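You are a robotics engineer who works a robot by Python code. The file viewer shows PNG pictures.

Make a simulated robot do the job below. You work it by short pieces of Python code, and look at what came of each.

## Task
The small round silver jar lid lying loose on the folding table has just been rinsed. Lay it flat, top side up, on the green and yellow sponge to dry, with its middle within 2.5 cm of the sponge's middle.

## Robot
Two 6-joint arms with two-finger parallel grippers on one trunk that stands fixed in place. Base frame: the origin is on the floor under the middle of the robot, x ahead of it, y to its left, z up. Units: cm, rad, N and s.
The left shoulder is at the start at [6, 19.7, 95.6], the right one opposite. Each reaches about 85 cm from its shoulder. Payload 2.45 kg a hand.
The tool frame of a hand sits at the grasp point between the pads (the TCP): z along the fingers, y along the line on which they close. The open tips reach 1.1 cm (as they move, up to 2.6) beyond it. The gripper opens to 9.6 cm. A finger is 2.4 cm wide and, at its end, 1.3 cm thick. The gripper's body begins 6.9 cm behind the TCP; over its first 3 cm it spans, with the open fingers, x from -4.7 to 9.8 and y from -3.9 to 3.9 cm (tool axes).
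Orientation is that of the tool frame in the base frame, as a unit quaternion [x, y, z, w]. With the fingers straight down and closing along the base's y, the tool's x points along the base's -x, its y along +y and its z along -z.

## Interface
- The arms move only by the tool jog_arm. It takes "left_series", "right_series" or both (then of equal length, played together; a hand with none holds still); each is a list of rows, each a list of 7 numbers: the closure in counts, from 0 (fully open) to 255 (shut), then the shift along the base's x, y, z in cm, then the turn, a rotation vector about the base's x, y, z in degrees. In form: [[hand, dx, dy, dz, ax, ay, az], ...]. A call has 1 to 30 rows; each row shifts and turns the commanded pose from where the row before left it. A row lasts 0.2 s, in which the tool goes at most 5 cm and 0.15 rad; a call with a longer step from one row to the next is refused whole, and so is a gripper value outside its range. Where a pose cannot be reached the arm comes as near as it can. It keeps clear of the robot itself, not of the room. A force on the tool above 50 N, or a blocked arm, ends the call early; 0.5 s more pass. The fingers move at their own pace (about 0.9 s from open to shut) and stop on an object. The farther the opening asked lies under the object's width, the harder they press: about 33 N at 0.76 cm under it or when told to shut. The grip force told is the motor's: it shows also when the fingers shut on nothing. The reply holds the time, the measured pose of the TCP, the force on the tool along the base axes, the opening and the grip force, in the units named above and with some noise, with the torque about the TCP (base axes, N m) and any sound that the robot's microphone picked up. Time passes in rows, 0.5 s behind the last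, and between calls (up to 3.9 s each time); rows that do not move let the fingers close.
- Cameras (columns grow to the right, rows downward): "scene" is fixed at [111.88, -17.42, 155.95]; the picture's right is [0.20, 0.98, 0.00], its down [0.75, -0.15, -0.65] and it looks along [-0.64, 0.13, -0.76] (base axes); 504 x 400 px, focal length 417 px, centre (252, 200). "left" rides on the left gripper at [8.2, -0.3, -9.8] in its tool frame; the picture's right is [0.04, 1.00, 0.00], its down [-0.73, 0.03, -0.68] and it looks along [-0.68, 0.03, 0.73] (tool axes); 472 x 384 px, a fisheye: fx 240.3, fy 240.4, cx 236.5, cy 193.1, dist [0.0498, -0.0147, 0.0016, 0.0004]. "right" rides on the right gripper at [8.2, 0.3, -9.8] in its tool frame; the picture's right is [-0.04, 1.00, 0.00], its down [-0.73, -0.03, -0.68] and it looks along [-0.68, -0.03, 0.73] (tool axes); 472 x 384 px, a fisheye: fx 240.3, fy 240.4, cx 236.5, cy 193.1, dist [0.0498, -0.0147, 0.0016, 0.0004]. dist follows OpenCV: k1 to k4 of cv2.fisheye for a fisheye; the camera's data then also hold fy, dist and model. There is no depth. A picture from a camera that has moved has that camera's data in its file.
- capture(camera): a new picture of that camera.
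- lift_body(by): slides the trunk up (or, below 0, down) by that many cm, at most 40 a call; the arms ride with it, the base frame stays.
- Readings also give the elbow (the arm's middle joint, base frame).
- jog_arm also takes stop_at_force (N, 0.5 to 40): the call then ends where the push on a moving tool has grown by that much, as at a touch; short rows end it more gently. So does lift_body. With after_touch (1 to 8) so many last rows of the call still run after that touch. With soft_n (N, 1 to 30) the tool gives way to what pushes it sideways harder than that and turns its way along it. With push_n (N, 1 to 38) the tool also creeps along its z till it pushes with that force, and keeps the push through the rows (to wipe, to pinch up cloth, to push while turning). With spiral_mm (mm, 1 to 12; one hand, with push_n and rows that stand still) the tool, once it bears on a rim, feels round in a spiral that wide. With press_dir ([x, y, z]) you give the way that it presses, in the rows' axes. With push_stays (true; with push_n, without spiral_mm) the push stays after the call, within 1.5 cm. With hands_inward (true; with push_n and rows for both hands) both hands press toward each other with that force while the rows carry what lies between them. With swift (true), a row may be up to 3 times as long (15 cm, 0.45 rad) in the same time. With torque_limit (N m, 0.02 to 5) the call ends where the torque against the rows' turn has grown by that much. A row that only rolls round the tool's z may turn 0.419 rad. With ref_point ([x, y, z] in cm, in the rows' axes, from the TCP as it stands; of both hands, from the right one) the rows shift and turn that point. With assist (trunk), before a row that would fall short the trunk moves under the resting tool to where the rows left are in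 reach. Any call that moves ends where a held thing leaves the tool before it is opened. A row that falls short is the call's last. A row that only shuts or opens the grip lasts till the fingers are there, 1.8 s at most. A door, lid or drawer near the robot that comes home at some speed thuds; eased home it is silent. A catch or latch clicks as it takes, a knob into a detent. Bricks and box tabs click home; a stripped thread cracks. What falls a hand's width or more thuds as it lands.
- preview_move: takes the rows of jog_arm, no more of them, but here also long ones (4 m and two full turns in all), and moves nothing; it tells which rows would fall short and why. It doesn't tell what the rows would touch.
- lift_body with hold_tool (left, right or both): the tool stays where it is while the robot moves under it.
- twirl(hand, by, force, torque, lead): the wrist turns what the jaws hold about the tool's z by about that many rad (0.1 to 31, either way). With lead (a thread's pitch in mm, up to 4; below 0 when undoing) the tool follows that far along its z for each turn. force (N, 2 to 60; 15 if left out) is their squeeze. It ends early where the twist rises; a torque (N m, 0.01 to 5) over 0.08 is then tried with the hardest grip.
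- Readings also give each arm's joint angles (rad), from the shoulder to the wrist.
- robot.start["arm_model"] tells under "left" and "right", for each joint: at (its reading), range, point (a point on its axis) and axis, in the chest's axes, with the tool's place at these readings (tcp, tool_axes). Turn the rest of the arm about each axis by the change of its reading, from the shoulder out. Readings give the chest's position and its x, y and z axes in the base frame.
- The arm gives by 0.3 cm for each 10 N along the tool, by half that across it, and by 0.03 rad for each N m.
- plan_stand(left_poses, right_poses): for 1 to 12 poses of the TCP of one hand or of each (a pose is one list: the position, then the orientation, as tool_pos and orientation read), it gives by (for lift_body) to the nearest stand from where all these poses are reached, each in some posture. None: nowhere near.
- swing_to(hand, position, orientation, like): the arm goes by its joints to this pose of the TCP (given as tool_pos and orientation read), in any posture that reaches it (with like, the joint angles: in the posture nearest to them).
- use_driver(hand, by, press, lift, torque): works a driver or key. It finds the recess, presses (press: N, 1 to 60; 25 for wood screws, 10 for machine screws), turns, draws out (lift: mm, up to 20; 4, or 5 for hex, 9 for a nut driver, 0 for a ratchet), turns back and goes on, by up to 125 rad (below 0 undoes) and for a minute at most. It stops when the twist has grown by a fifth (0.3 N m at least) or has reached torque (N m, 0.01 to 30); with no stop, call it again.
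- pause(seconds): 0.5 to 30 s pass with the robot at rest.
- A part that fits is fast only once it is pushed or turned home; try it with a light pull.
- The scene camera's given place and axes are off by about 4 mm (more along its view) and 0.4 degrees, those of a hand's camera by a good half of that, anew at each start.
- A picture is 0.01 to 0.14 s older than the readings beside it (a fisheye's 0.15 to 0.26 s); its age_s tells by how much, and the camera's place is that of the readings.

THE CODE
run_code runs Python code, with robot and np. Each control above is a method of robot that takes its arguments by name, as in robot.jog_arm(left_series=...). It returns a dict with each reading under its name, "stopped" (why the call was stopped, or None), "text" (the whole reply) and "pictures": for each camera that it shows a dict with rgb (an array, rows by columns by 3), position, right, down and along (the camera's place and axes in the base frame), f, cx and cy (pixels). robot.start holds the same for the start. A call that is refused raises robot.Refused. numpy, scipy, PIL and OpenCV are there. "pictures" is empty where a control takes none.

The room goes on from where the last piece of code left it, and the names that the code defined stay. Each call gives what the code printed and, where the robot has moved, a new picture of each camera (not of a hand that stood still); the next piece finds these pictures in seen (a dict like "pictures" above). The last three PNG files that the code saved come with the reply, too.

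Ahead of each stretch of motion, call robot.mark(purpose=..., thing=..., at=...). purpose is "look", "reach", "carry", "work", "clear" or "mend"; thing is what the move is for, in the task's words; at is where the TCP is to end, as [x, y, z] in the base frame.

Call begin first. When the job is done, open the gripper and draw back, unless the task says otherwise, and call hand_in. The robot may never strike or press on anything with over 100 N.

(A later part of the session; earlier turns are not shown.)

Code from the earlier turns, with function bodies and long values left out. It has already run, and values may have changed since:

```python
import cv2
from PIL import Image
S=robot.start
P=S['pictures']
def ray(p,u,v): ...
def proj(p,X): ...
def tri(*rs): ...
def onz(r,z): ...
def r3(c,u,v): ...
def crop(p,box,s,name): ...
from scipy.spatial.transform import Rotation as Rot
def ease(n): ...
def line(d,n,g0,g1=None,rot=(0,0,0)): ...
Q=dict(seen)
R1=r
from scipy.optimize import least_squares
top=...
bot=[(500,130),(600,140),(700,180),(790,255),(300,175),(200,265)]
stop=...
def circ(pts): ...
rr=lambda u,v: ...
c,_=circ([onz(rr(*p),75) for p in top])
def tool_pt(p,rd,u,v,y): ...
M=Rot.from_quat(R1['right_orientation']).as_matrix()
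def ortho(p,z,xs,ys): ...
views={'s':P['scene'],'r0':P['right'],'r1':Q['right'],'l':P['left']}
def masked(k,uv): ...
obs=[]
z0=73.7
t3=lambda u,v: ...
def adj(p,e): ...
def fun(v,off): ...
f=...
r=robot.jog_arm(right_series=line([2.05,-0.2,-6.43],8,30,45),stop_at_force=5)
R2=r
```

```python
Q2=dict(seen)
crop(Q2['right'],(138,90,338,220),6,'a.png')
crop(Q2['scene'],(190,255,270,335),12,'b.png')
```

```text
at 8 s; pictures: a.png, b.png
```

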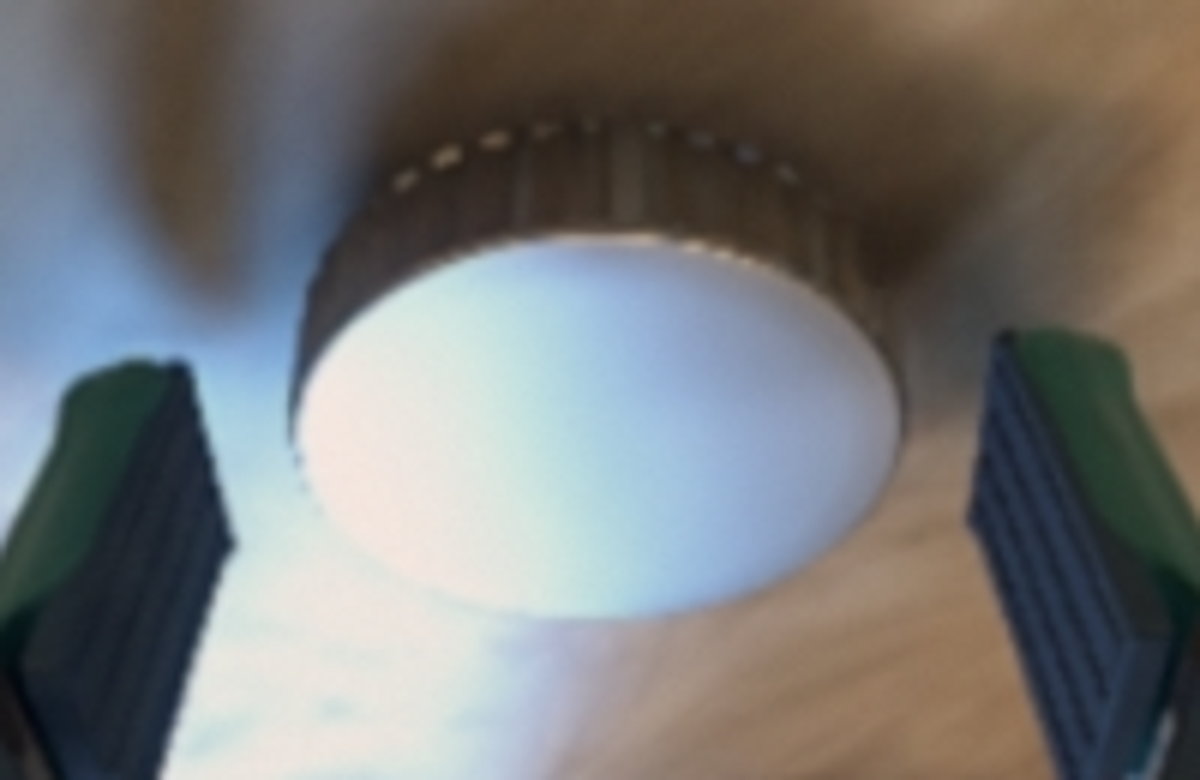

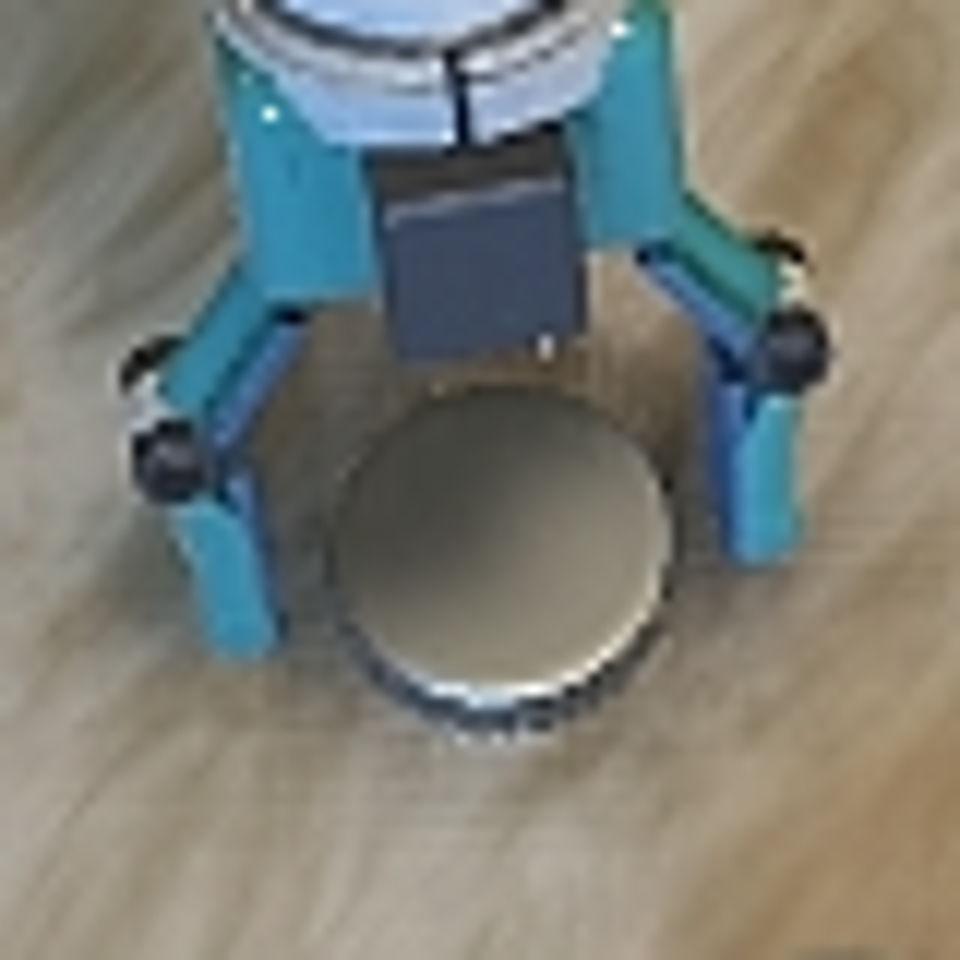

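```python
top2=[(296,430),(320,358),(400,285),(500,243),(610,231),(740,255),(830,310),(885,375),(902,430),(870,515),(780,580),(600,620),(450,600),(330,510)]
r2=lambda u,v:ray(Q2['right'],138+u/6-.5,90+v/6-.5)
for z in (74.7,75,75.3,75.6,75.9):
    print(z,circ([onz(rr(*p),z) for p in top]),circ([onz(r2(*p),z) for p in top2]))
M=Rot.from_quat(R2['right_orientation']).as_matrix()
for u,v,s in [(188,362,-1),(236,545,-1),(998,332,1),(968,520,1)]:
    t=tool_pt(Q2['right'],R2,(138+u/6)*3,(90+v/6)*3,s*7.79/2); print(t,(M@t+R2['right_tool_pos']).round(2))
```

```text
74.7 (array([ 71.49, -14.16,   3.12]), np.float64(0.06)) (array([ 71.53, -14.11,   3.09]), np.float64(0.08))
75 (array([ 71.24, -14.15,   3.06]), np.float64(0.06)) (array([ 71.15, -14.1 ,   2.99]), np.float64(0.07))
75.3 (array([ 70.98, -14.13,   3.  ]), np.float64(0.06)) (array([ 70.78, -14.09,   2.89]), np.float64(0.07))
75.6 (array([ 70.72, -14.12,   2.94]), np.float64(0.06)) (array([ 70.4 , -14.08,   2.79]), np.float64(0.07))
75.9 (array([ 70.47, -14.11,   2.88]), np.float64(0.06)) (array([ 70.03, -14.07,   2.69]), np.float64(0.07))
[ 0.89 -3.9   2.13] [ 70.06 -18.11  74.43]
[-1.53 -3.9   2.2 ] [ 72.42 -18.11  74.99]
[1.18 3.9  1.74] [ 69.68 -10.31  74.75]
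[-1.11  3.9   1.76] [ 71.9  -10.31  75.32]
at 8 s; pictures: none, as the robot has not moved
```

```python
robot.mark(purpose='reach',thing='silver jar lid',at=[70.75,-14.1,76.2])
r=robot.jog_arm(right_series=[[55,.2,.05,-.3,0,0,0],[70,.17,.05,-.23,0,0,0],[90,0,0,0,0,0,0],[116,0,0,0,0,0,0],[116,0,0,0,0,0,0]])
R3=r
print(r['text'])
```

```text
t: 10.0
left_tool_pos: [52.56, 35.1, 105.07]
left_orientation: [0.0, 1.0, 0.001, 0.0]
left_contact_force: [0.8, 0.0, -0.7]
left_mean force: [-0.04, 0.21, 0.22]
left_ft_torque: [0.0, -0.01, 0.0]
left_width: 9.62
left_grasp_force: 0.1
left_joint angles: [0.075, 0.487, 0.0, 0.955, -0.351, 1.669, -0.115]
left_elbow: [24.34, 30.62, 121.29]
right_tool_pos: [70.8, -13.98, 76.6]
right_orientation: [0.0, 0.991, 0.001, 0.131]
right_contact_force: [-0.9, 1.8, 4.1]
right_mean force: [0.14, 0.3, 5.09]
right_ft_torque: [-0.04, 0.04, -0.02]
right_width: 6.08
right_grasp_force: 32.1
right_joint angles: [-0.105, 1.168, 0.0, 0.866, -0.463, 0.922, 0.305]
right_elbow: [37.96, -20.01, 106.07]
right joints allow a turn about the tool's z of: [2.618, -3.316]
trunk travel left (down, up): [-43.1, 15.9]
chest position: [0.05, 0.05, 95.38]
chest axes: [[1.0, 0.0001, -0.0003], [-0.0001, 1.0, -0.0002], [0.0003, 0.0002, 1.0]]
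at 10 s; pictures: scene, right
```

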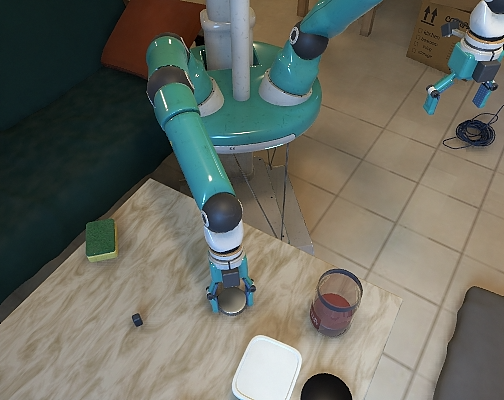

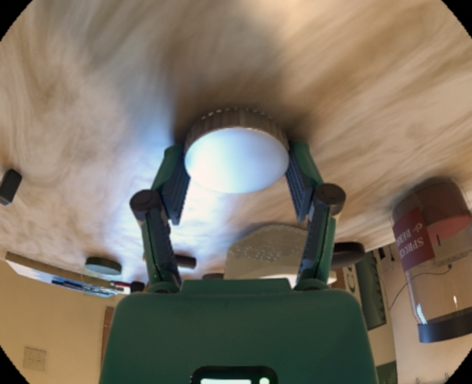

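```python
Q3=dict(seen)
cp=np.array([[70.8,-14.05,76.25],[70.3,-14.05,87],[49.6,-41.2,88],[49.6,-41.2,82.5]])
s=ease(18)[:,None]
pts=(1-s)**3*cp[0]+3*(1-s)**2*s*cp[1]+3*(1-s)*s**2*cp[2]+s**3*cp[3]
d=np.diff(pts,axis=0);print(np.linalg.norm(d,axis=1).max())
rows=[[116]+[float(x) for x in v]+[0,0,0] for v in d]
pv=robot.preview_move(right_series=rows)['text'];print(pv)
if 'every row' in pv:
    robot.mark(purpose='carry',thing='silver jar lid',at=[49.6,-41.2,79.4])
    r=robot.jog_arm(right_series=rows);R4=r
    print(r['text'])
```

```text
4.473832543607651
every row is in reach
t: 14.0
left_tool_pos: [52.59, 35.08, 105.07]
left_orientation: [0.0, 1.0, 0.001, 0.0]
left_contact_force: [0.3, -0.2, 1.0]
left_ft_torque: [0.03, 0.01, 0.0]
left_width: 9.62
left_grasp_force: 0.1
left_joint angles: [0.075, 0.487, 0.0, 0.955, -0.351, 1.669, -0.115]
left_elbow: [24.34, 30.62, 121.29]
right_tool_pos: [49.59, -41.32, 82.58]
right_orientation: [0.0, 0.991, 0.001, 0.13]
right_contact_force: [0.2, -0.1, -0.3]
right_ft_torque: [0.0, 0.03, 0.04]
right_width: 6.08
right_grasp_force: 31.9
right_joint angles: [0.429, 0.407, 0.0, 1.798, -0.361, 0.576, -0.209]
right_elbow: [21.03, -36.17, 120.86]
right joints allow a turn about the tool's z of: [3.142, -2.793]
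trunk travel left (down, up): [-43.1, 15.9]
chest position: [0.08, 0.03, 95.38]
chest axes: [[1.0, 0.0, -0.0006], [0.0, 1.0, 0.0], [0.0006, 0.0, 1.0]]
at 14 s; pictures: scene, right
```

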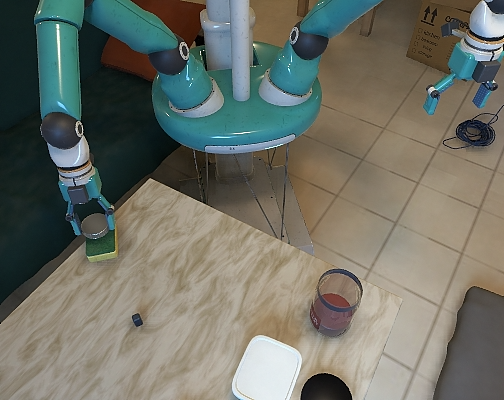

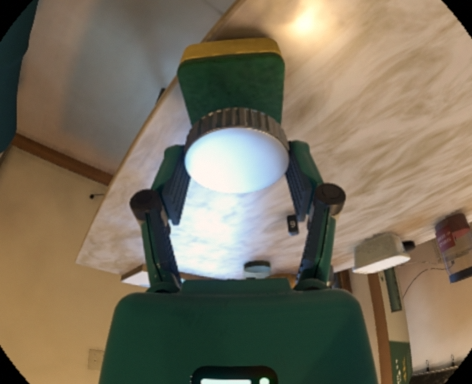

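```python
Q4=dict(seen)
e=f.x[6:12]
c4=adj(Q4['right'],e);c0=adj(P['right'],e);cs=adj(P['scene'],f.x[:6])
sc=[(155,178),(548,110),(562,583),(160,655)]
for z in (76.7,77.1):
    C=np.array([onz(ray(cs,75+u/14,210+v/14),z) for u,v in sc]);print(C.round(2),C.mean(0))
print('bottom edge',[onz(ray(cs,75+u/14,210+v/14),74.1).round(2) for u,v in [(225,735),(595,662)]])
im=cv2.resize(Q4['right']['rgb'],None,fx=4,fy=4,interpolation=cv2.INTER_CUBIC)
cv2.polylines(im,[(proj(c4,C)*4).astype(np.int32)],True,(255,0,0),1)
L=np.array(R4['right_tool_pos'])+np.array([70.9,-14.0,75.55])-np.array(R3['right_tool_pos']);print(L)
a=np.linspace(0,2*np.pi,60)
for dz in (0,-1.45):
    cv2.polylines(im,[(proj(c4,L+np.c_[3.08*np.cos(a),3.08*np.sin(a),0*a+dz])*4).astype(np.int32)],True,(255,255,0),1)
Image.fromarray(im[50:950,500:1400]).save('a.png')
crop(Q4['scene'],(55,185,135,270),11,'b.png')
```

```text
[[ 44.79 -44.87  76.7 ]
 [ 44.6  -38.33  76.7 ]
 [ 54.52 -37.94  76.7 ]
 [ 54.67 -44.22  76.7 ]] [ 49.64358431 -41.34328772  76.7       ]
[[ 45.13 -44.74  77.1 ]
 [ 44.94 -38.23  77.1 ]
 [ 54.81 -37.84  77.1 ]
 [ 54.95 -44.09  77.1 ]] [ 49.9571285  -41.22297522  77.1       ]
bottom edge [array([ 54.58, -43.97,  74.1 ]), array([ 54.33, -38.06,  74.1 ])]
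[ 49.69 -41.34  81.53]
at 14 s; pictures: a.png, b.png
```

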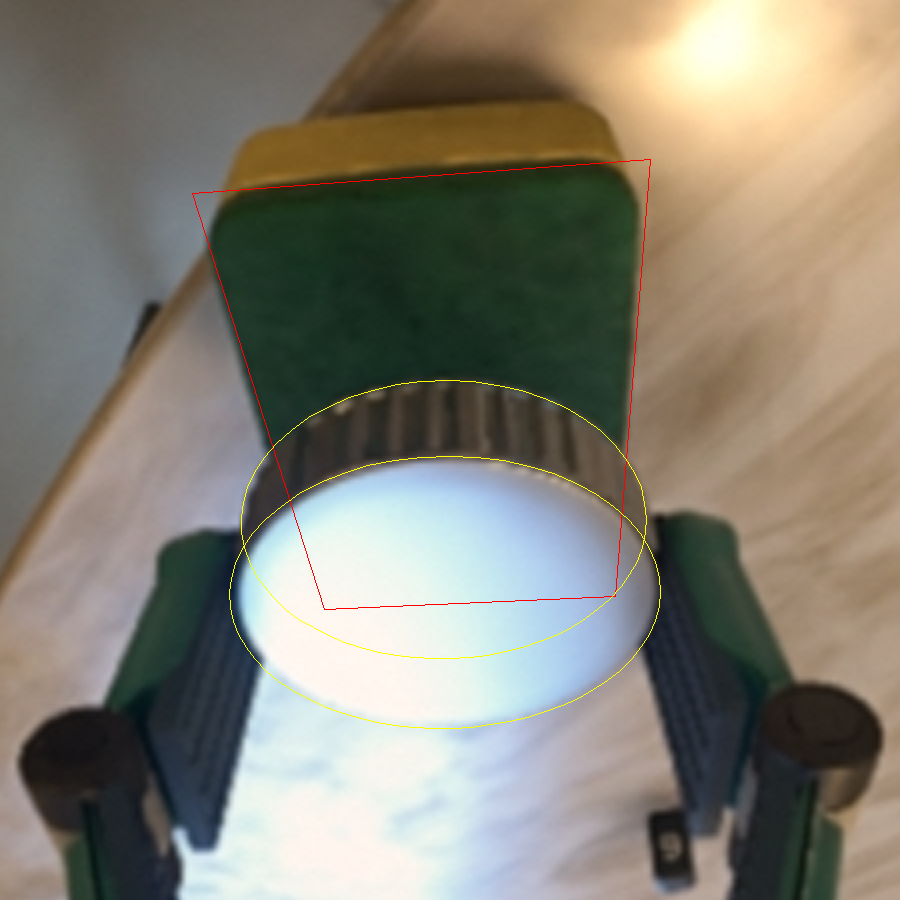

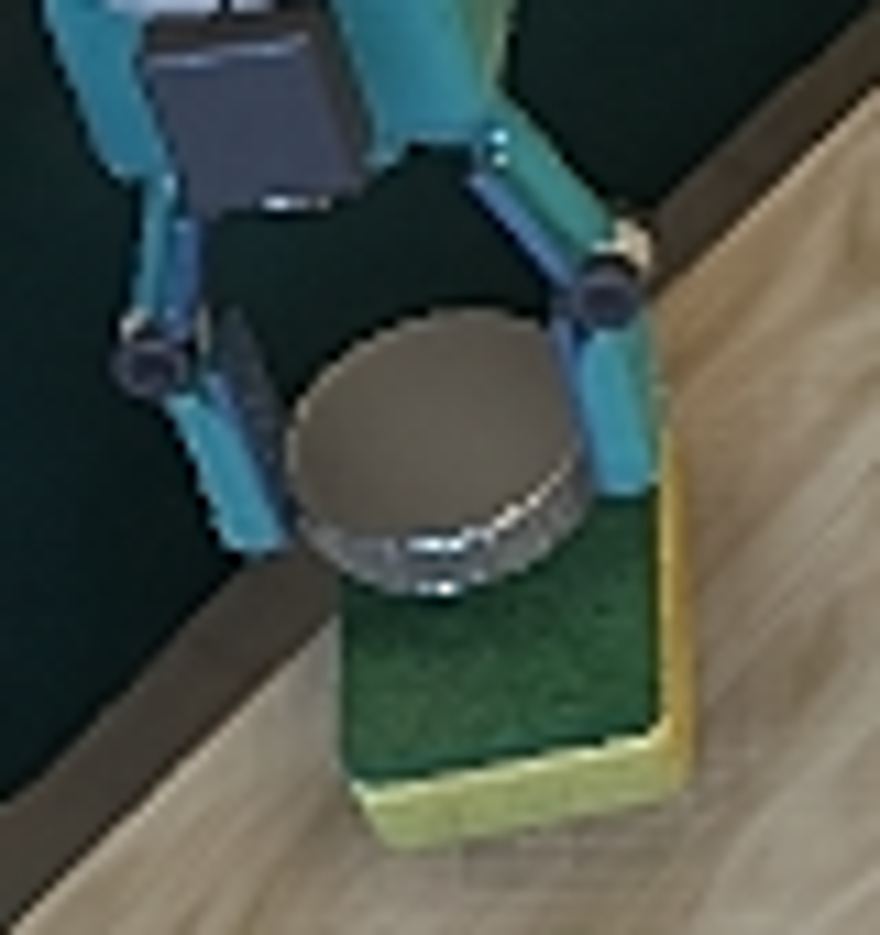

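```python
robot.mark(purpose='carry',thing='silver jar lid',at=[49.8,-41.2,79.4])
dz=[.35,.5,.5,.5,.4,.3,.25,.2,.15,.15,.12,.1]
rows=[[116,.05 if i<4 else 0,.02 if i<4 else 0,-z,0,0,0] for i,z in enumerate(dz)]
r=robot.jog_arm(right_series=rows,stop_at_force=2.5);R5=r
print(r['stopped']);print(r['text'])
```

```text
stopped in row 9 (right hand): the force on the tool changed by as much as was asked; the commanded pose now lies on the row's line, as far along as the tool got
t: 16.4
left_tool_pos: [52.58, 35.09, 105.07]
left_orientation: [0.0, 1.0, 0.001, 0.0]
left_contact_force: [0.4, -0.1, 0.0]
left_ft_torque: [0.01, 0.02, -0.01]
left_width: 9.62
left_grasp_force: 0.0
left_joint angles: [0.075, 0.487, 0.0, 0.955, -0.351, 1.669, -0.115]
left_elbow: [24.34, 30.62, 121.29]
right_tool_pos: [49.81, -40.98, 79.62]
right_orientation: [0.0, 0.991, 0.0, 0.131]
right_contact_force: [-0.5, -1.1, 2.0]
right_ft_torque: [-0.08, 0.02, -0.01]
right_width: 6.08
right_grasp_force: 32.5
right_joint angles: [0.445, 0.463, 0.0, 1.813, -0.398, 0.504, -0.178]
right_elbow: [22.47, -36.75, 119.88]
right joints allow a turn about the tool's z of: [3.142, -2.793]
trunk travel left (down, up): [-43.1, 15.9]
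chest position: [0.07, 0.03, 95.38]
chest axes: [[1.0, 0.0, -0.0005], [0.0, 1.0, 0.0], [0.0005, 0.0, 1.0]]
stopped in row 9 (right hand): the force on the tool changed by as much as was asked; the commanded pose now lies on the row's line, as far along as the tool got
at 17 s; pictures: scene, right
```

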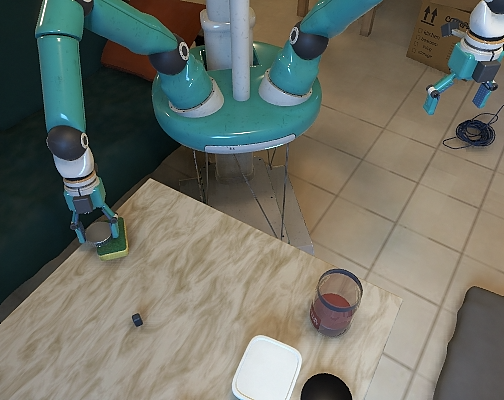

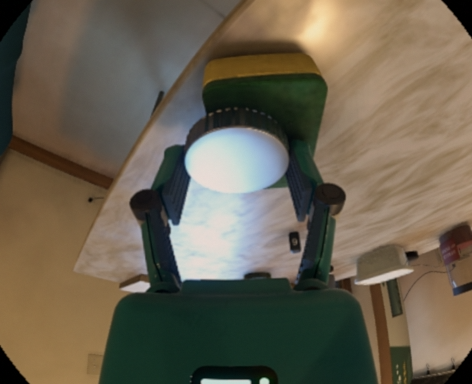

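```python
Q5=dict(seen)
s5=robot.capture(camera='scene')['pictures']['scene']
rc=robot.capture(camera='right');h5=rc['pictures']['right'];print(rc['text'])
ims=[Image.fromarray(p['rgb']).crop((60,190,145,275)).resize((595,595),Image.BICUBIC) for p in (Q4['scene'],Q5['scene'],s5)]
Image.fromarray(np.hstack([np.array(i) for i in ims])).save('a.png')
crop(s5,(60,190,145,275),12,'b.png')
crop(h5,(140,30,360,230),5,'c.png')
```

```text
taken
at 17 s; pictures: a.png, b.png, c.png
```

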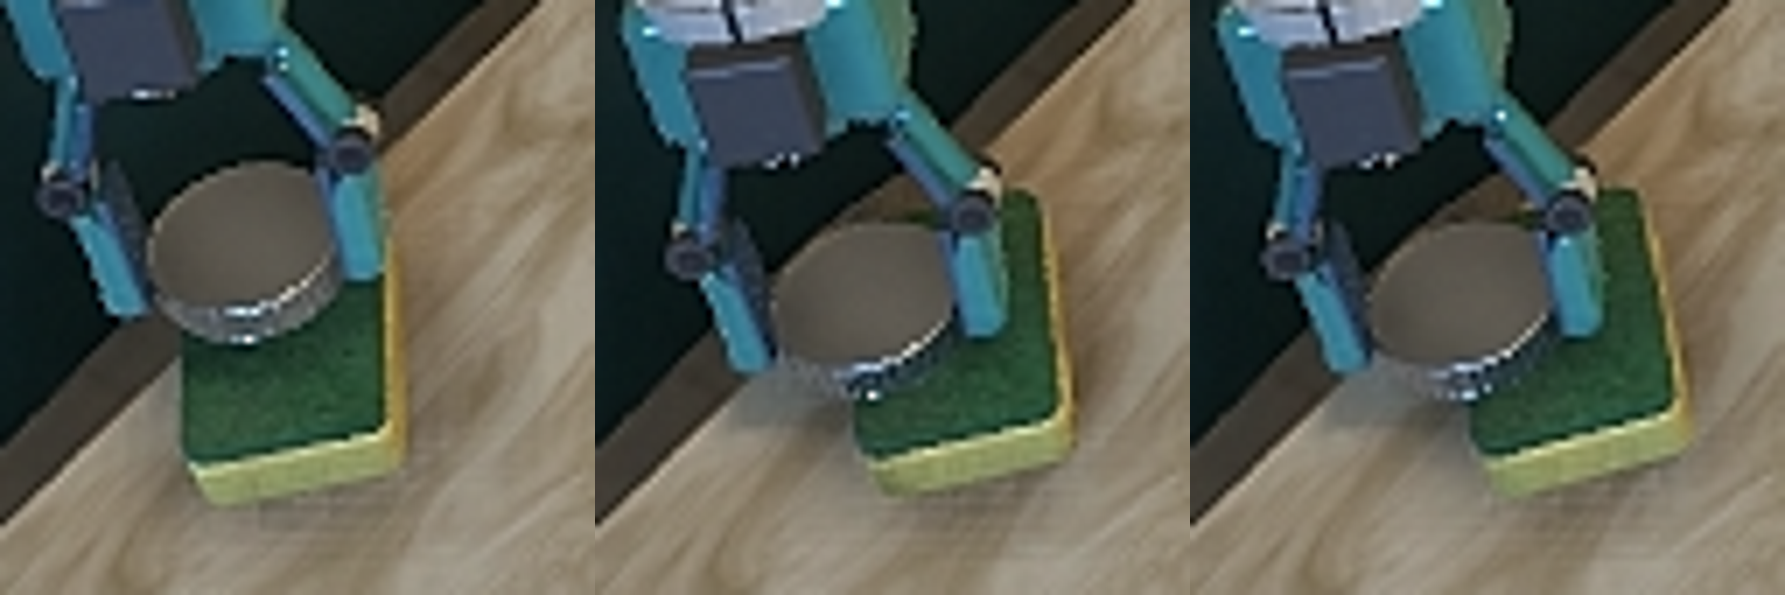

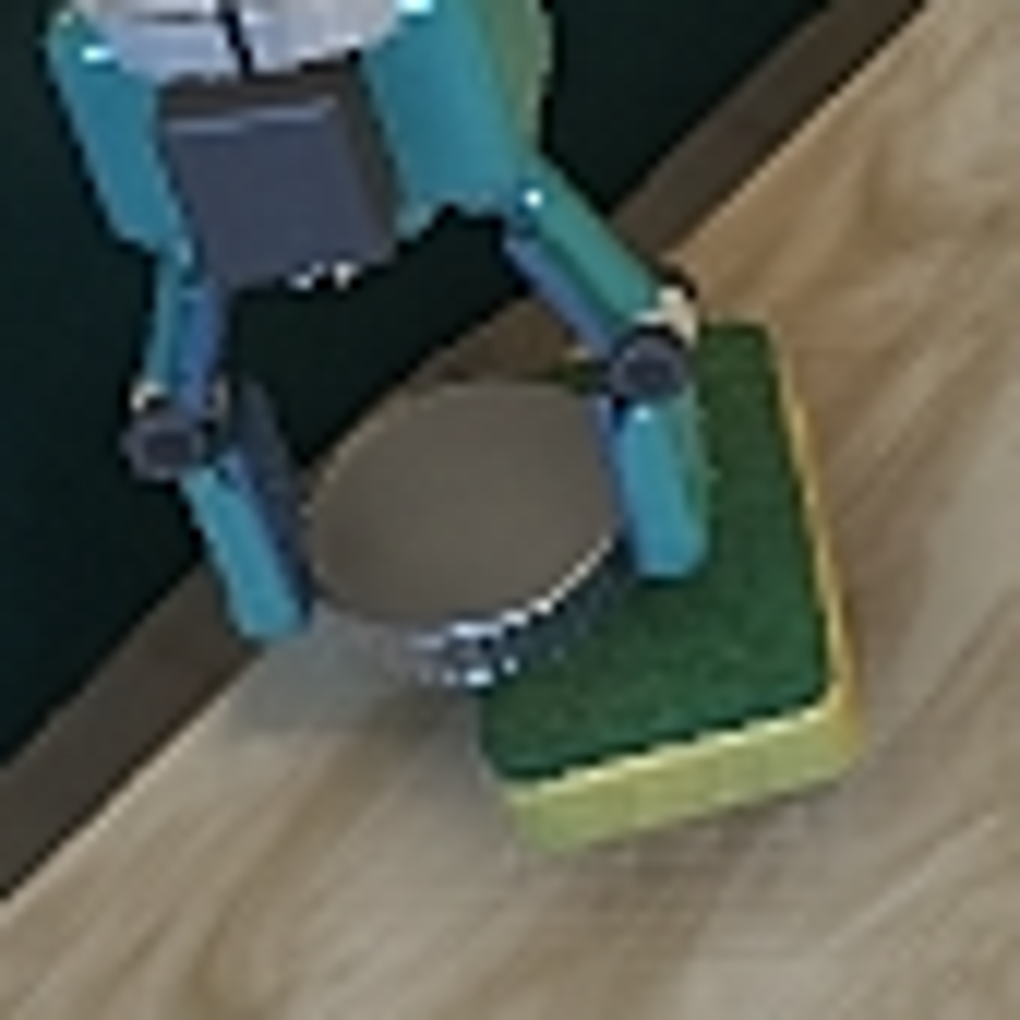

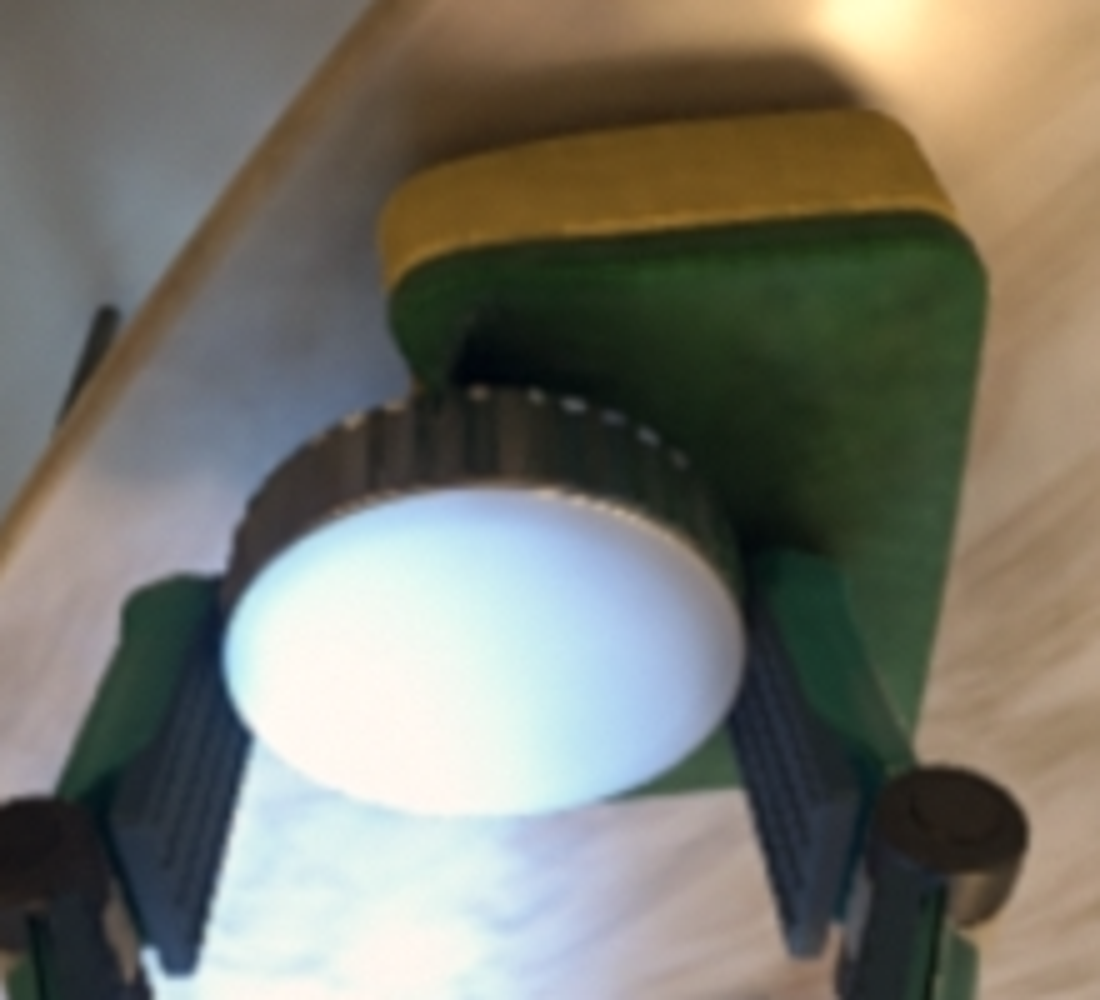

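```python
s6=robot.capture(camera='scene')['pictures']['scene']
R6=robot.pause(seconds=0.5);print(R6['text'])
s7=robot.capture(camera='scene')['pictures']['scene']
h7=robot.capture(camera='right')['pictures']['right']
ims=[Image.fromarray(p['rgb']).crop((60,190,145,275)).resize((595,595),Image.BICUBIC) for p in (s5,s6,s7)]
Image.fromarray(np.hstack([np.array(i) for i in ims])).save('a.png')
crop(s7,(60,190,145,275),12,'b.png')
crop(h7,(140,30,360,230),5,'c.png')
```

```text
t: 17.8
left_tool_pos: [52.59, 35.09, 105.07]
left_orientation: [0.0, 1.0, 0.001, 0.0]
left_contact_force: [0.4, 0.2, -0.8]
left_mean force: [-0.04, 0.17, 0.3]
left_ft_torque: [-0.01, 0.05, -0.06]
left_width: 9.62
left_grasp_force: 0.1
left_joint angles: [0.075, 0.487, 0.0, 0.955, -0.351, 1.669, -0.115]
left_elbow: [24.34, 30.62, 121.29]
right_tool_pos: [49.78, -41.0, 79.61]
right_orientation: [0.0, 0.991, 0.002, 0.131]
right_contact_force: [-0.1, -0.2, 0.6]
right_mean force: [0.04, -0.04, 1.17]
right_ft_torque: [0.03, 0.02, 0.03]
right_width: 6.08
right_grasp_force: 31.9
right_joint angles: [0.447, 0.461, 0.0, 1.813, -0.393, 0.504, -0.185]
right_elbow: [22.47, -36.75, 119.88]
trunk travel left (down, up): [-43.1, 15.9]
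chest position: [0.07, 0.04, 95.38]
chest axes: [[1.0, 0.0, -0.0005], [0.0, 1.0, -0.0001], [0.0005, 0.0001, 1.0]]
at 18 s; pictures: scene, a.png, b.png, c.png
```

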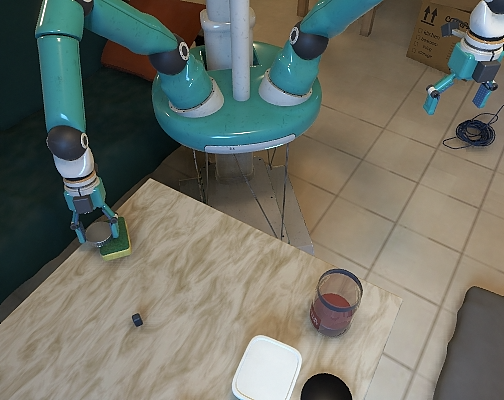

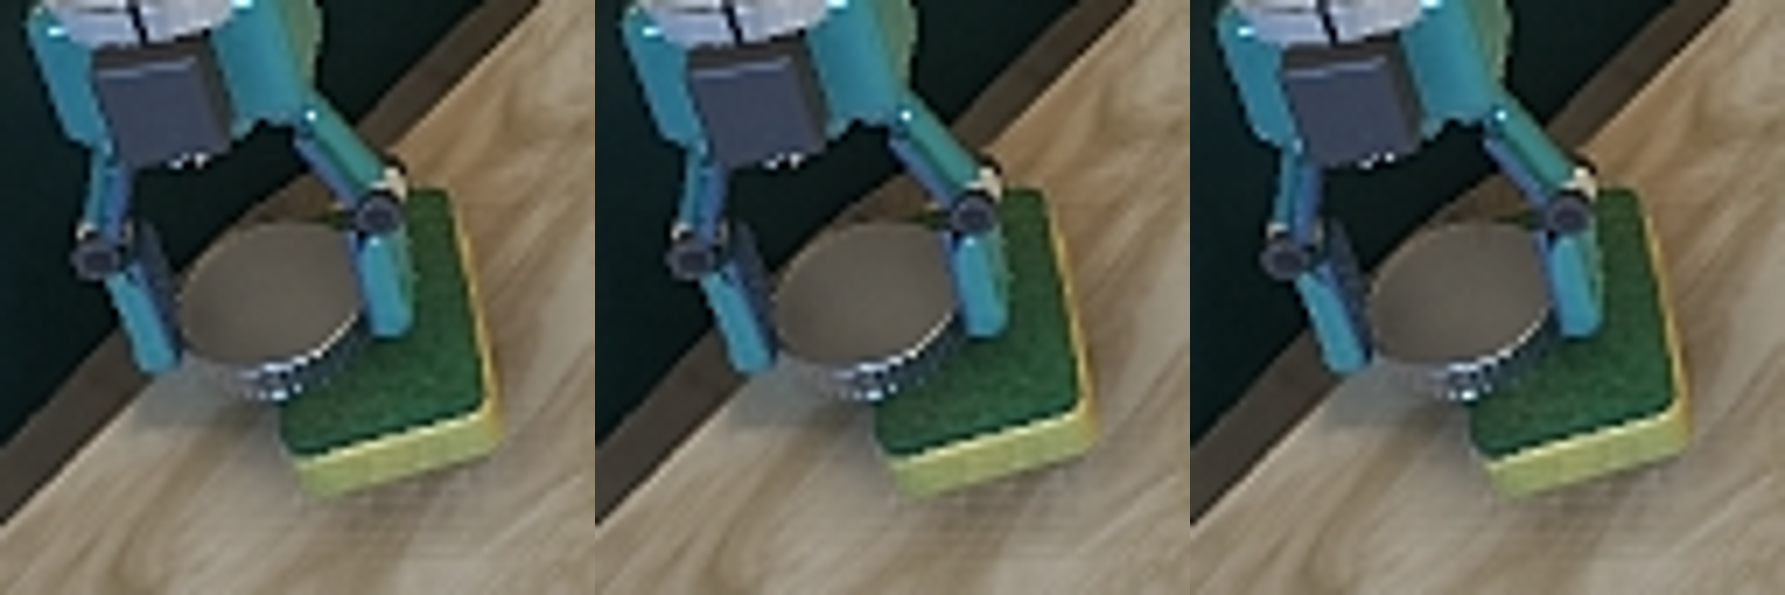

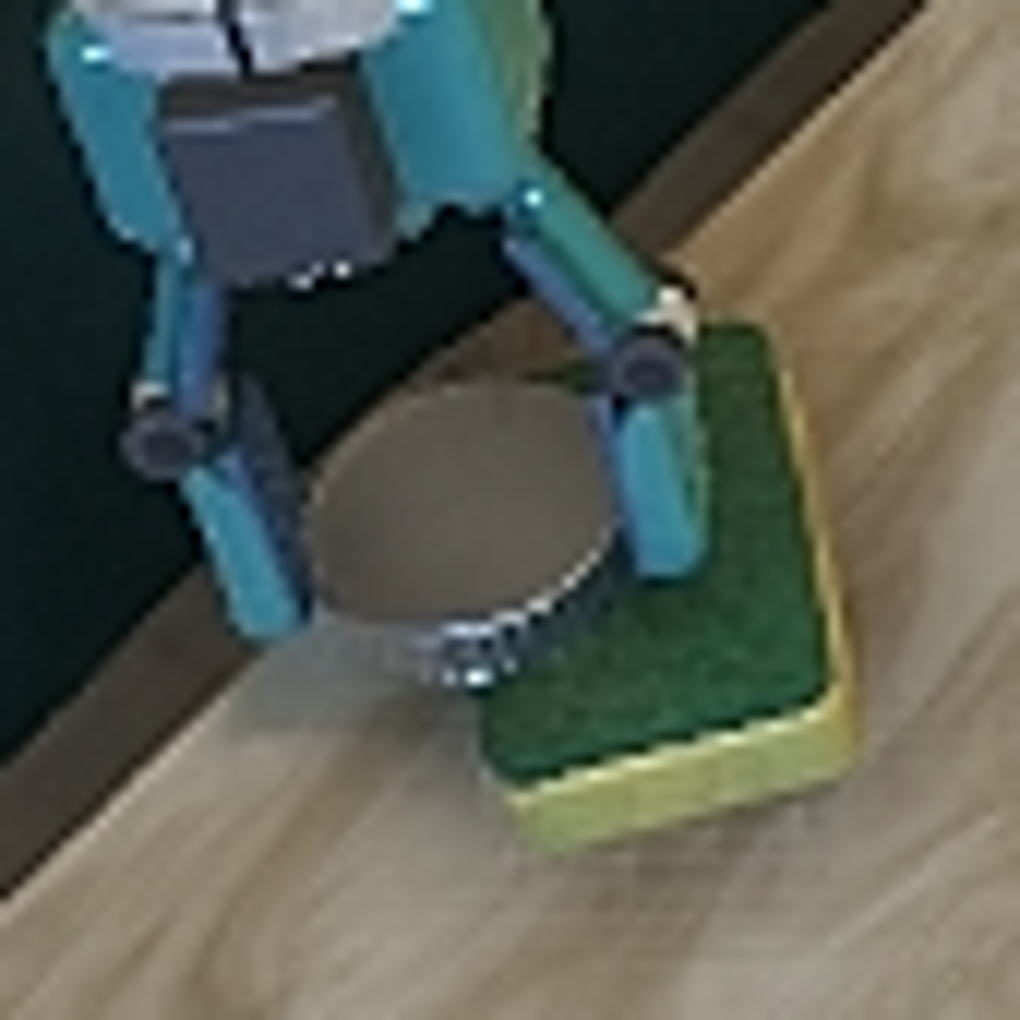

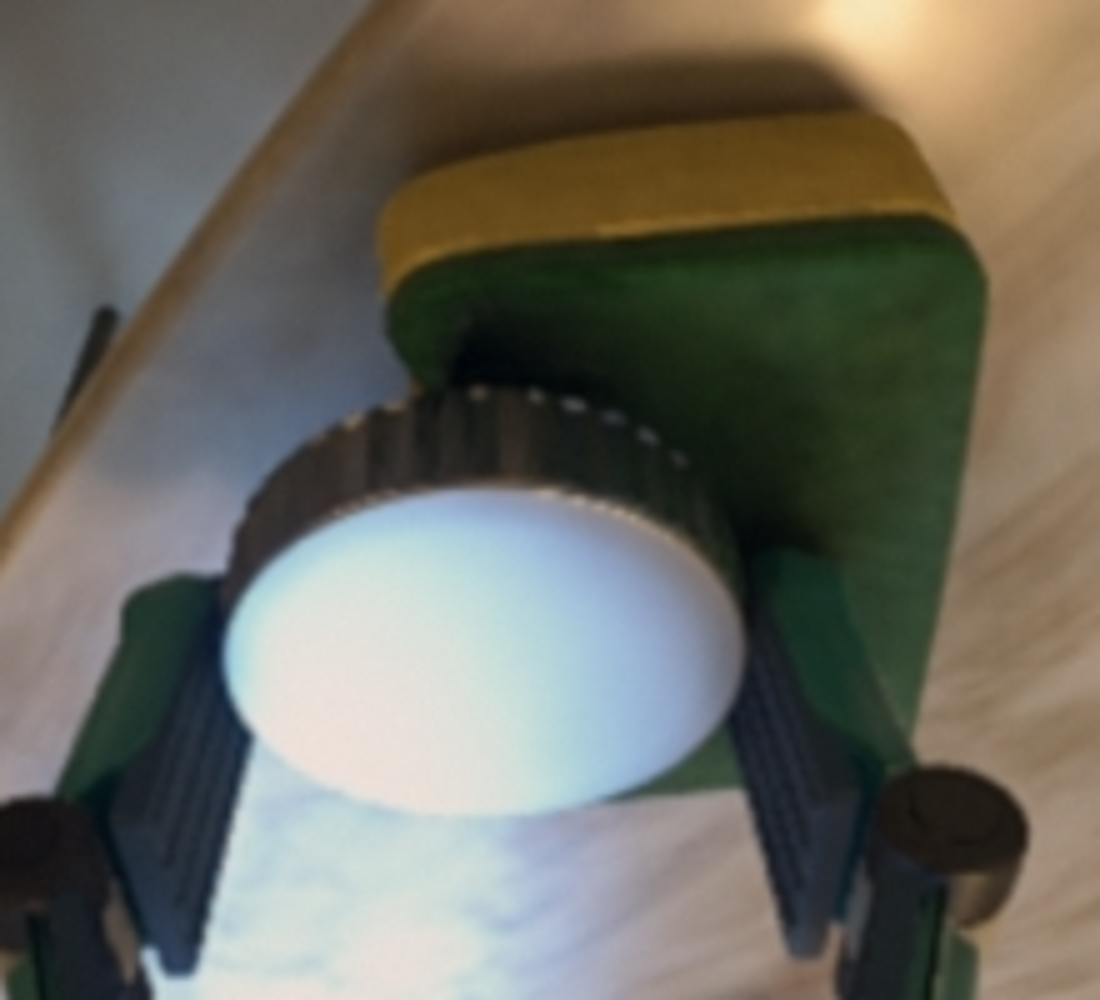

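```python
zs=77.1
A,B,Cc=[onz(ray(cs,60+u/12,190+v/12),zs) for u,v in [(762,310),(838,698),(490,795)]]
print(A,B,Cc,'mid',(A+Cc)/2,np.linalg.norm(A-B),np.linalg.norm(B-Cc),np.degrees(np.arctan2(*(B-A)[[1,0]])))
h=adj(h7,e)
print([onz(ray(h,140+u/5,30+v/5),zs).round(2) for u,v in [(385,305),(995,235),(905,780)]])
```

```text
[ 44.74516887 -36.02829028  77.1       ] [ 54.50212769 -34.59836222  77.1       ] [ 55.43385235 -40.94900255  77.1       ] mid [ 50.08951061 -38.48864641  77.1       ] 9.861183480825932 6.418624723352992 8.337610656129677
[array([ 45.76, -41.94,  77.1 ]), array([ 44.91, -35.99,  77.1 ]), array([ 54.61, -34.6 ,  77.1 ])]
at 18 s; pictures: none, as the robot has not moved
```

```python
robot.mark(purpose='mend',thing='silver jar lid',at=[50.0,-38.45,79.55])
st=[(0,0,.4),(0,.15,.4),(.05,.4,.2),(.05,.48,.05),(.05,.48,0),(.05,.48,0),(0,.38,-.15),(0,.15,-.3),(0,0,-.25),(0,0,-.2),(0,0,-.15),(0,0,-.12),(0,0,-.1),(0,0,-.08)]
r=robot.jog_arm(right_series=[[116,*v,0,0,0] for v in st],stop_at_force=2.5);R7=r
print(r['text'])
```

```text
t: 20.9
left_tool_pos: [52.59, 35.08, 105.07]
left_orientation: [0.0, 1.0, 0.001, -0.001]
left_contact_force: [0.5, -0.2, 0.2]
left_ft_torque: [0.01, -0.01, 0.01]
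left_width: 9.62
left_grasp_force: 0.1
left_joint angles: [0.075, 0.487, 0.0, 0.955, -0.351, 1.669, -0.115]
left_elbow: [24.34, 30.62, 121.29]
right_tool_pos: [49.87, -38.68, 79.64]
right_orientation: [0.0, 0.991, 0.001, 0.131]
right_contact_force: [0.6, -0.2, 0.8]
right_ft_torque: [0.0, -0.01, -0.02]
right_width: 6.08
right_grasp_force: 32.5
right_joint angles: [0.394, 0.456, 0.0, 1.859, -0.459, 0.485, -0.07]
right_elbow: [22.44, -35.72, 119.89]
right joints allow a turn about the tool's z of: [2.967, -2.967]
trunk travel left (down, up): [-43.1, 15.9]
chest position: [0.07, 0.03, 95.38]
chest axes: [[1.0, 0.0, -0.0006], [0.0, 1.0, 0.0], [0.0006, 0.0, 1.0]]
stopped in row 13 (right hand): the force on the tool changed by as much as was asked; the commanded pose now lies on the row's line, as far along as the tool got
at 21 s; pictures: scene, right
```

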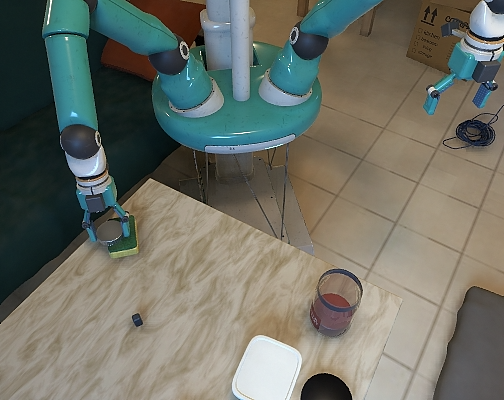

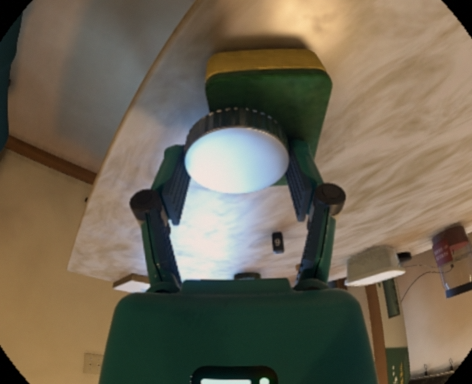

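```python
Q7=dict(seen)
s8=robot.capture(camera='scene')['pictures']['scene']
h8=robot.capture(camera='right')['pictures']['right']
ims=[Image.fromarray(p['rgb']).crop((70,190,155,275)).resize((595,595),Image.BICUBIC) for p in (s7,Q7['scene'],s8)]
Image.fromarray(np.hstack([np.array(i) for i in ims])).save('a.png')
crop(s8,(70,190,155,275),12,'b.png')
crop(h8,(140,30,360,230),5,'c.png')
```

```text
at 26 s; pictures: a.png, b.png, c.png
```

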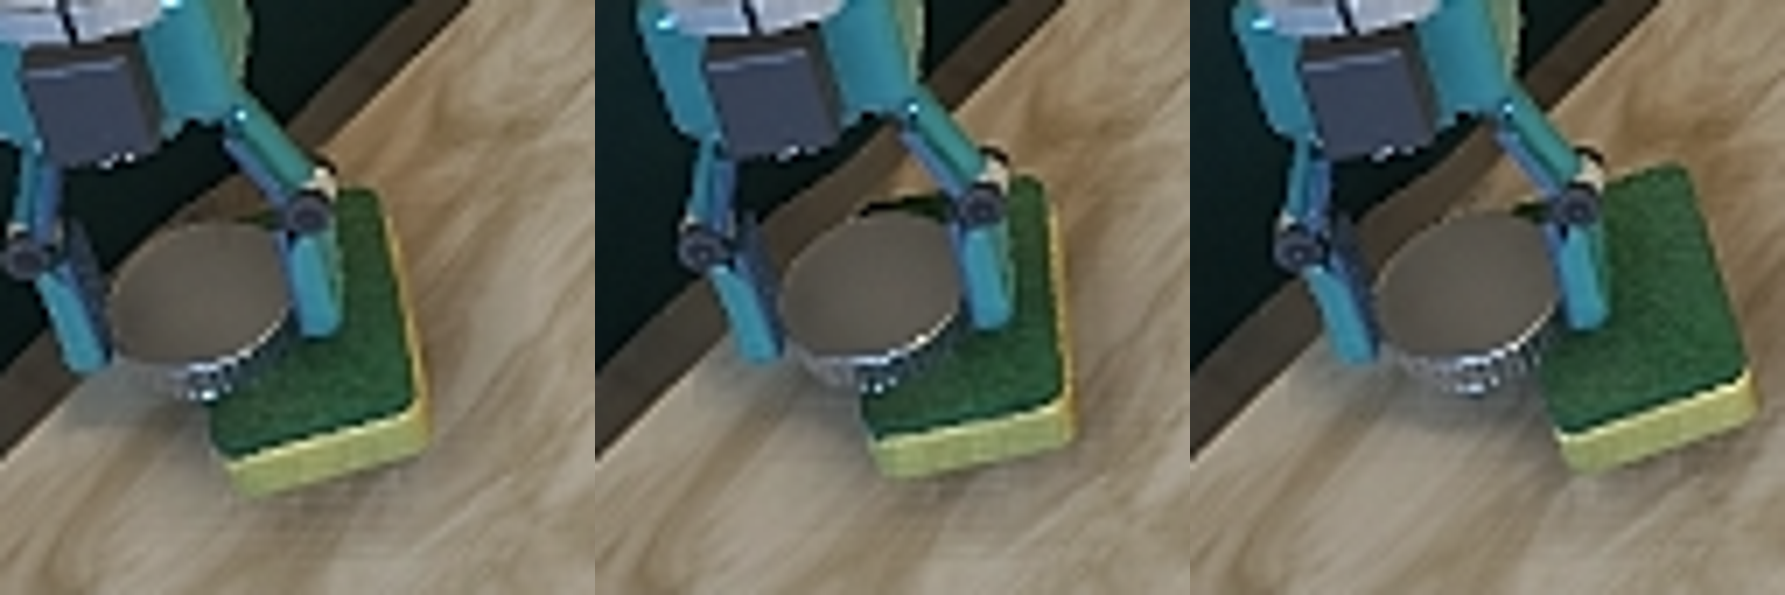

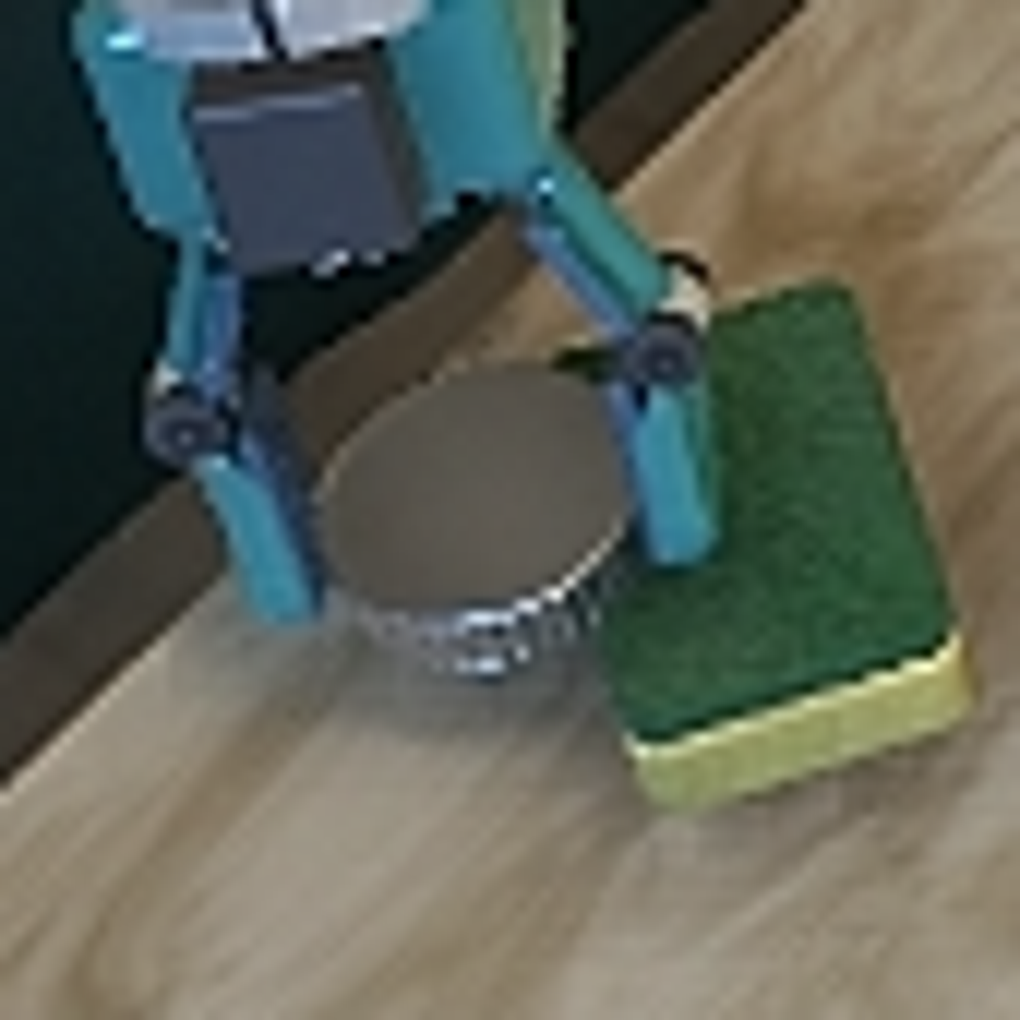

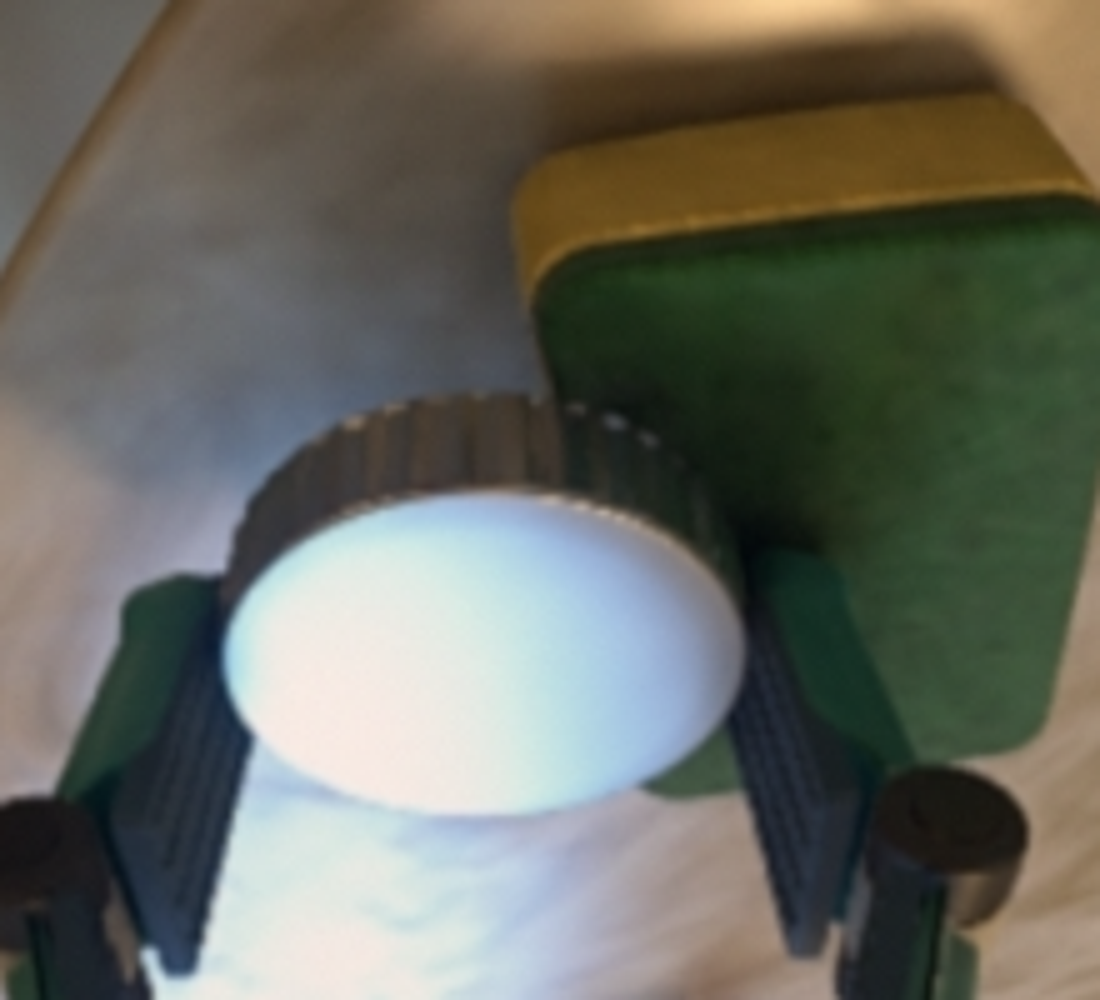

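```python
rc=robot.capture(camera='scene');s9=rc['pictures']['scene']
h9=robot.capture(camera='right')['pictures']['right']
def sp_corners(c,ang,z=77.1):
    a=np.radians(ang);u=np.array([np.cos(a),np.sin(a),0]);v=np.array([-np.sin(a),np.cos(a),0])
    return np.array([np.r_[c,z]+i*4.93*u+j*3.2*v for i,j in [(-1,-1),(-1,1),(1,1),(1,-1)]])
A,B,Cc=[onz(ray(cs,70+u/12,190+v/12),zs) for u,v in [(845,270),(962,645),(628,755)]]
mid=(A+Cc)/2;ang=np.degrees(np.arctan2(*(B-A)[[1,0]]))
print(A,B,Cc,'mid',mid,ang,np.degrees(np.arctan2(*(B-Cc)[[1,0]]))-90)
def over(p,cam,box,s,pts,name):
    im=np.array(Image.fromarray(p['rgb']).crop(box).resize(((box[2]-box[0])*s,(box[3]-box[1])*s),Image.BICUBIC))
    for q in pts: cv2.polylines(im,[((proj(cam,q)-box[:2])*s).astype(np.int32)],True,(255,0,0),1)
    Image.fromarray(im).save(name)
over(s9,cs,(70,190,155,275),10,[sp_corners(mid[:2],ang),sp_corners([49.95,-41.25],2)],'a.png')
over(h9,adj(h9,e),(120,20,400,230),4,[sp_corners(mid[:2],ang)],'b.png')
```

```text
[ 44.49788274 -32.01415624  77.1       ] [ 54.18055194 -30.04514727  77.1       ] [ 55.46947394 -36.25553735  77.1       ] mid [ 49.98367834 -34.13484679  77.1       ] 11.494588534624635 11.724874217366931
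at 28 s; pictures: a.png, b.png
```

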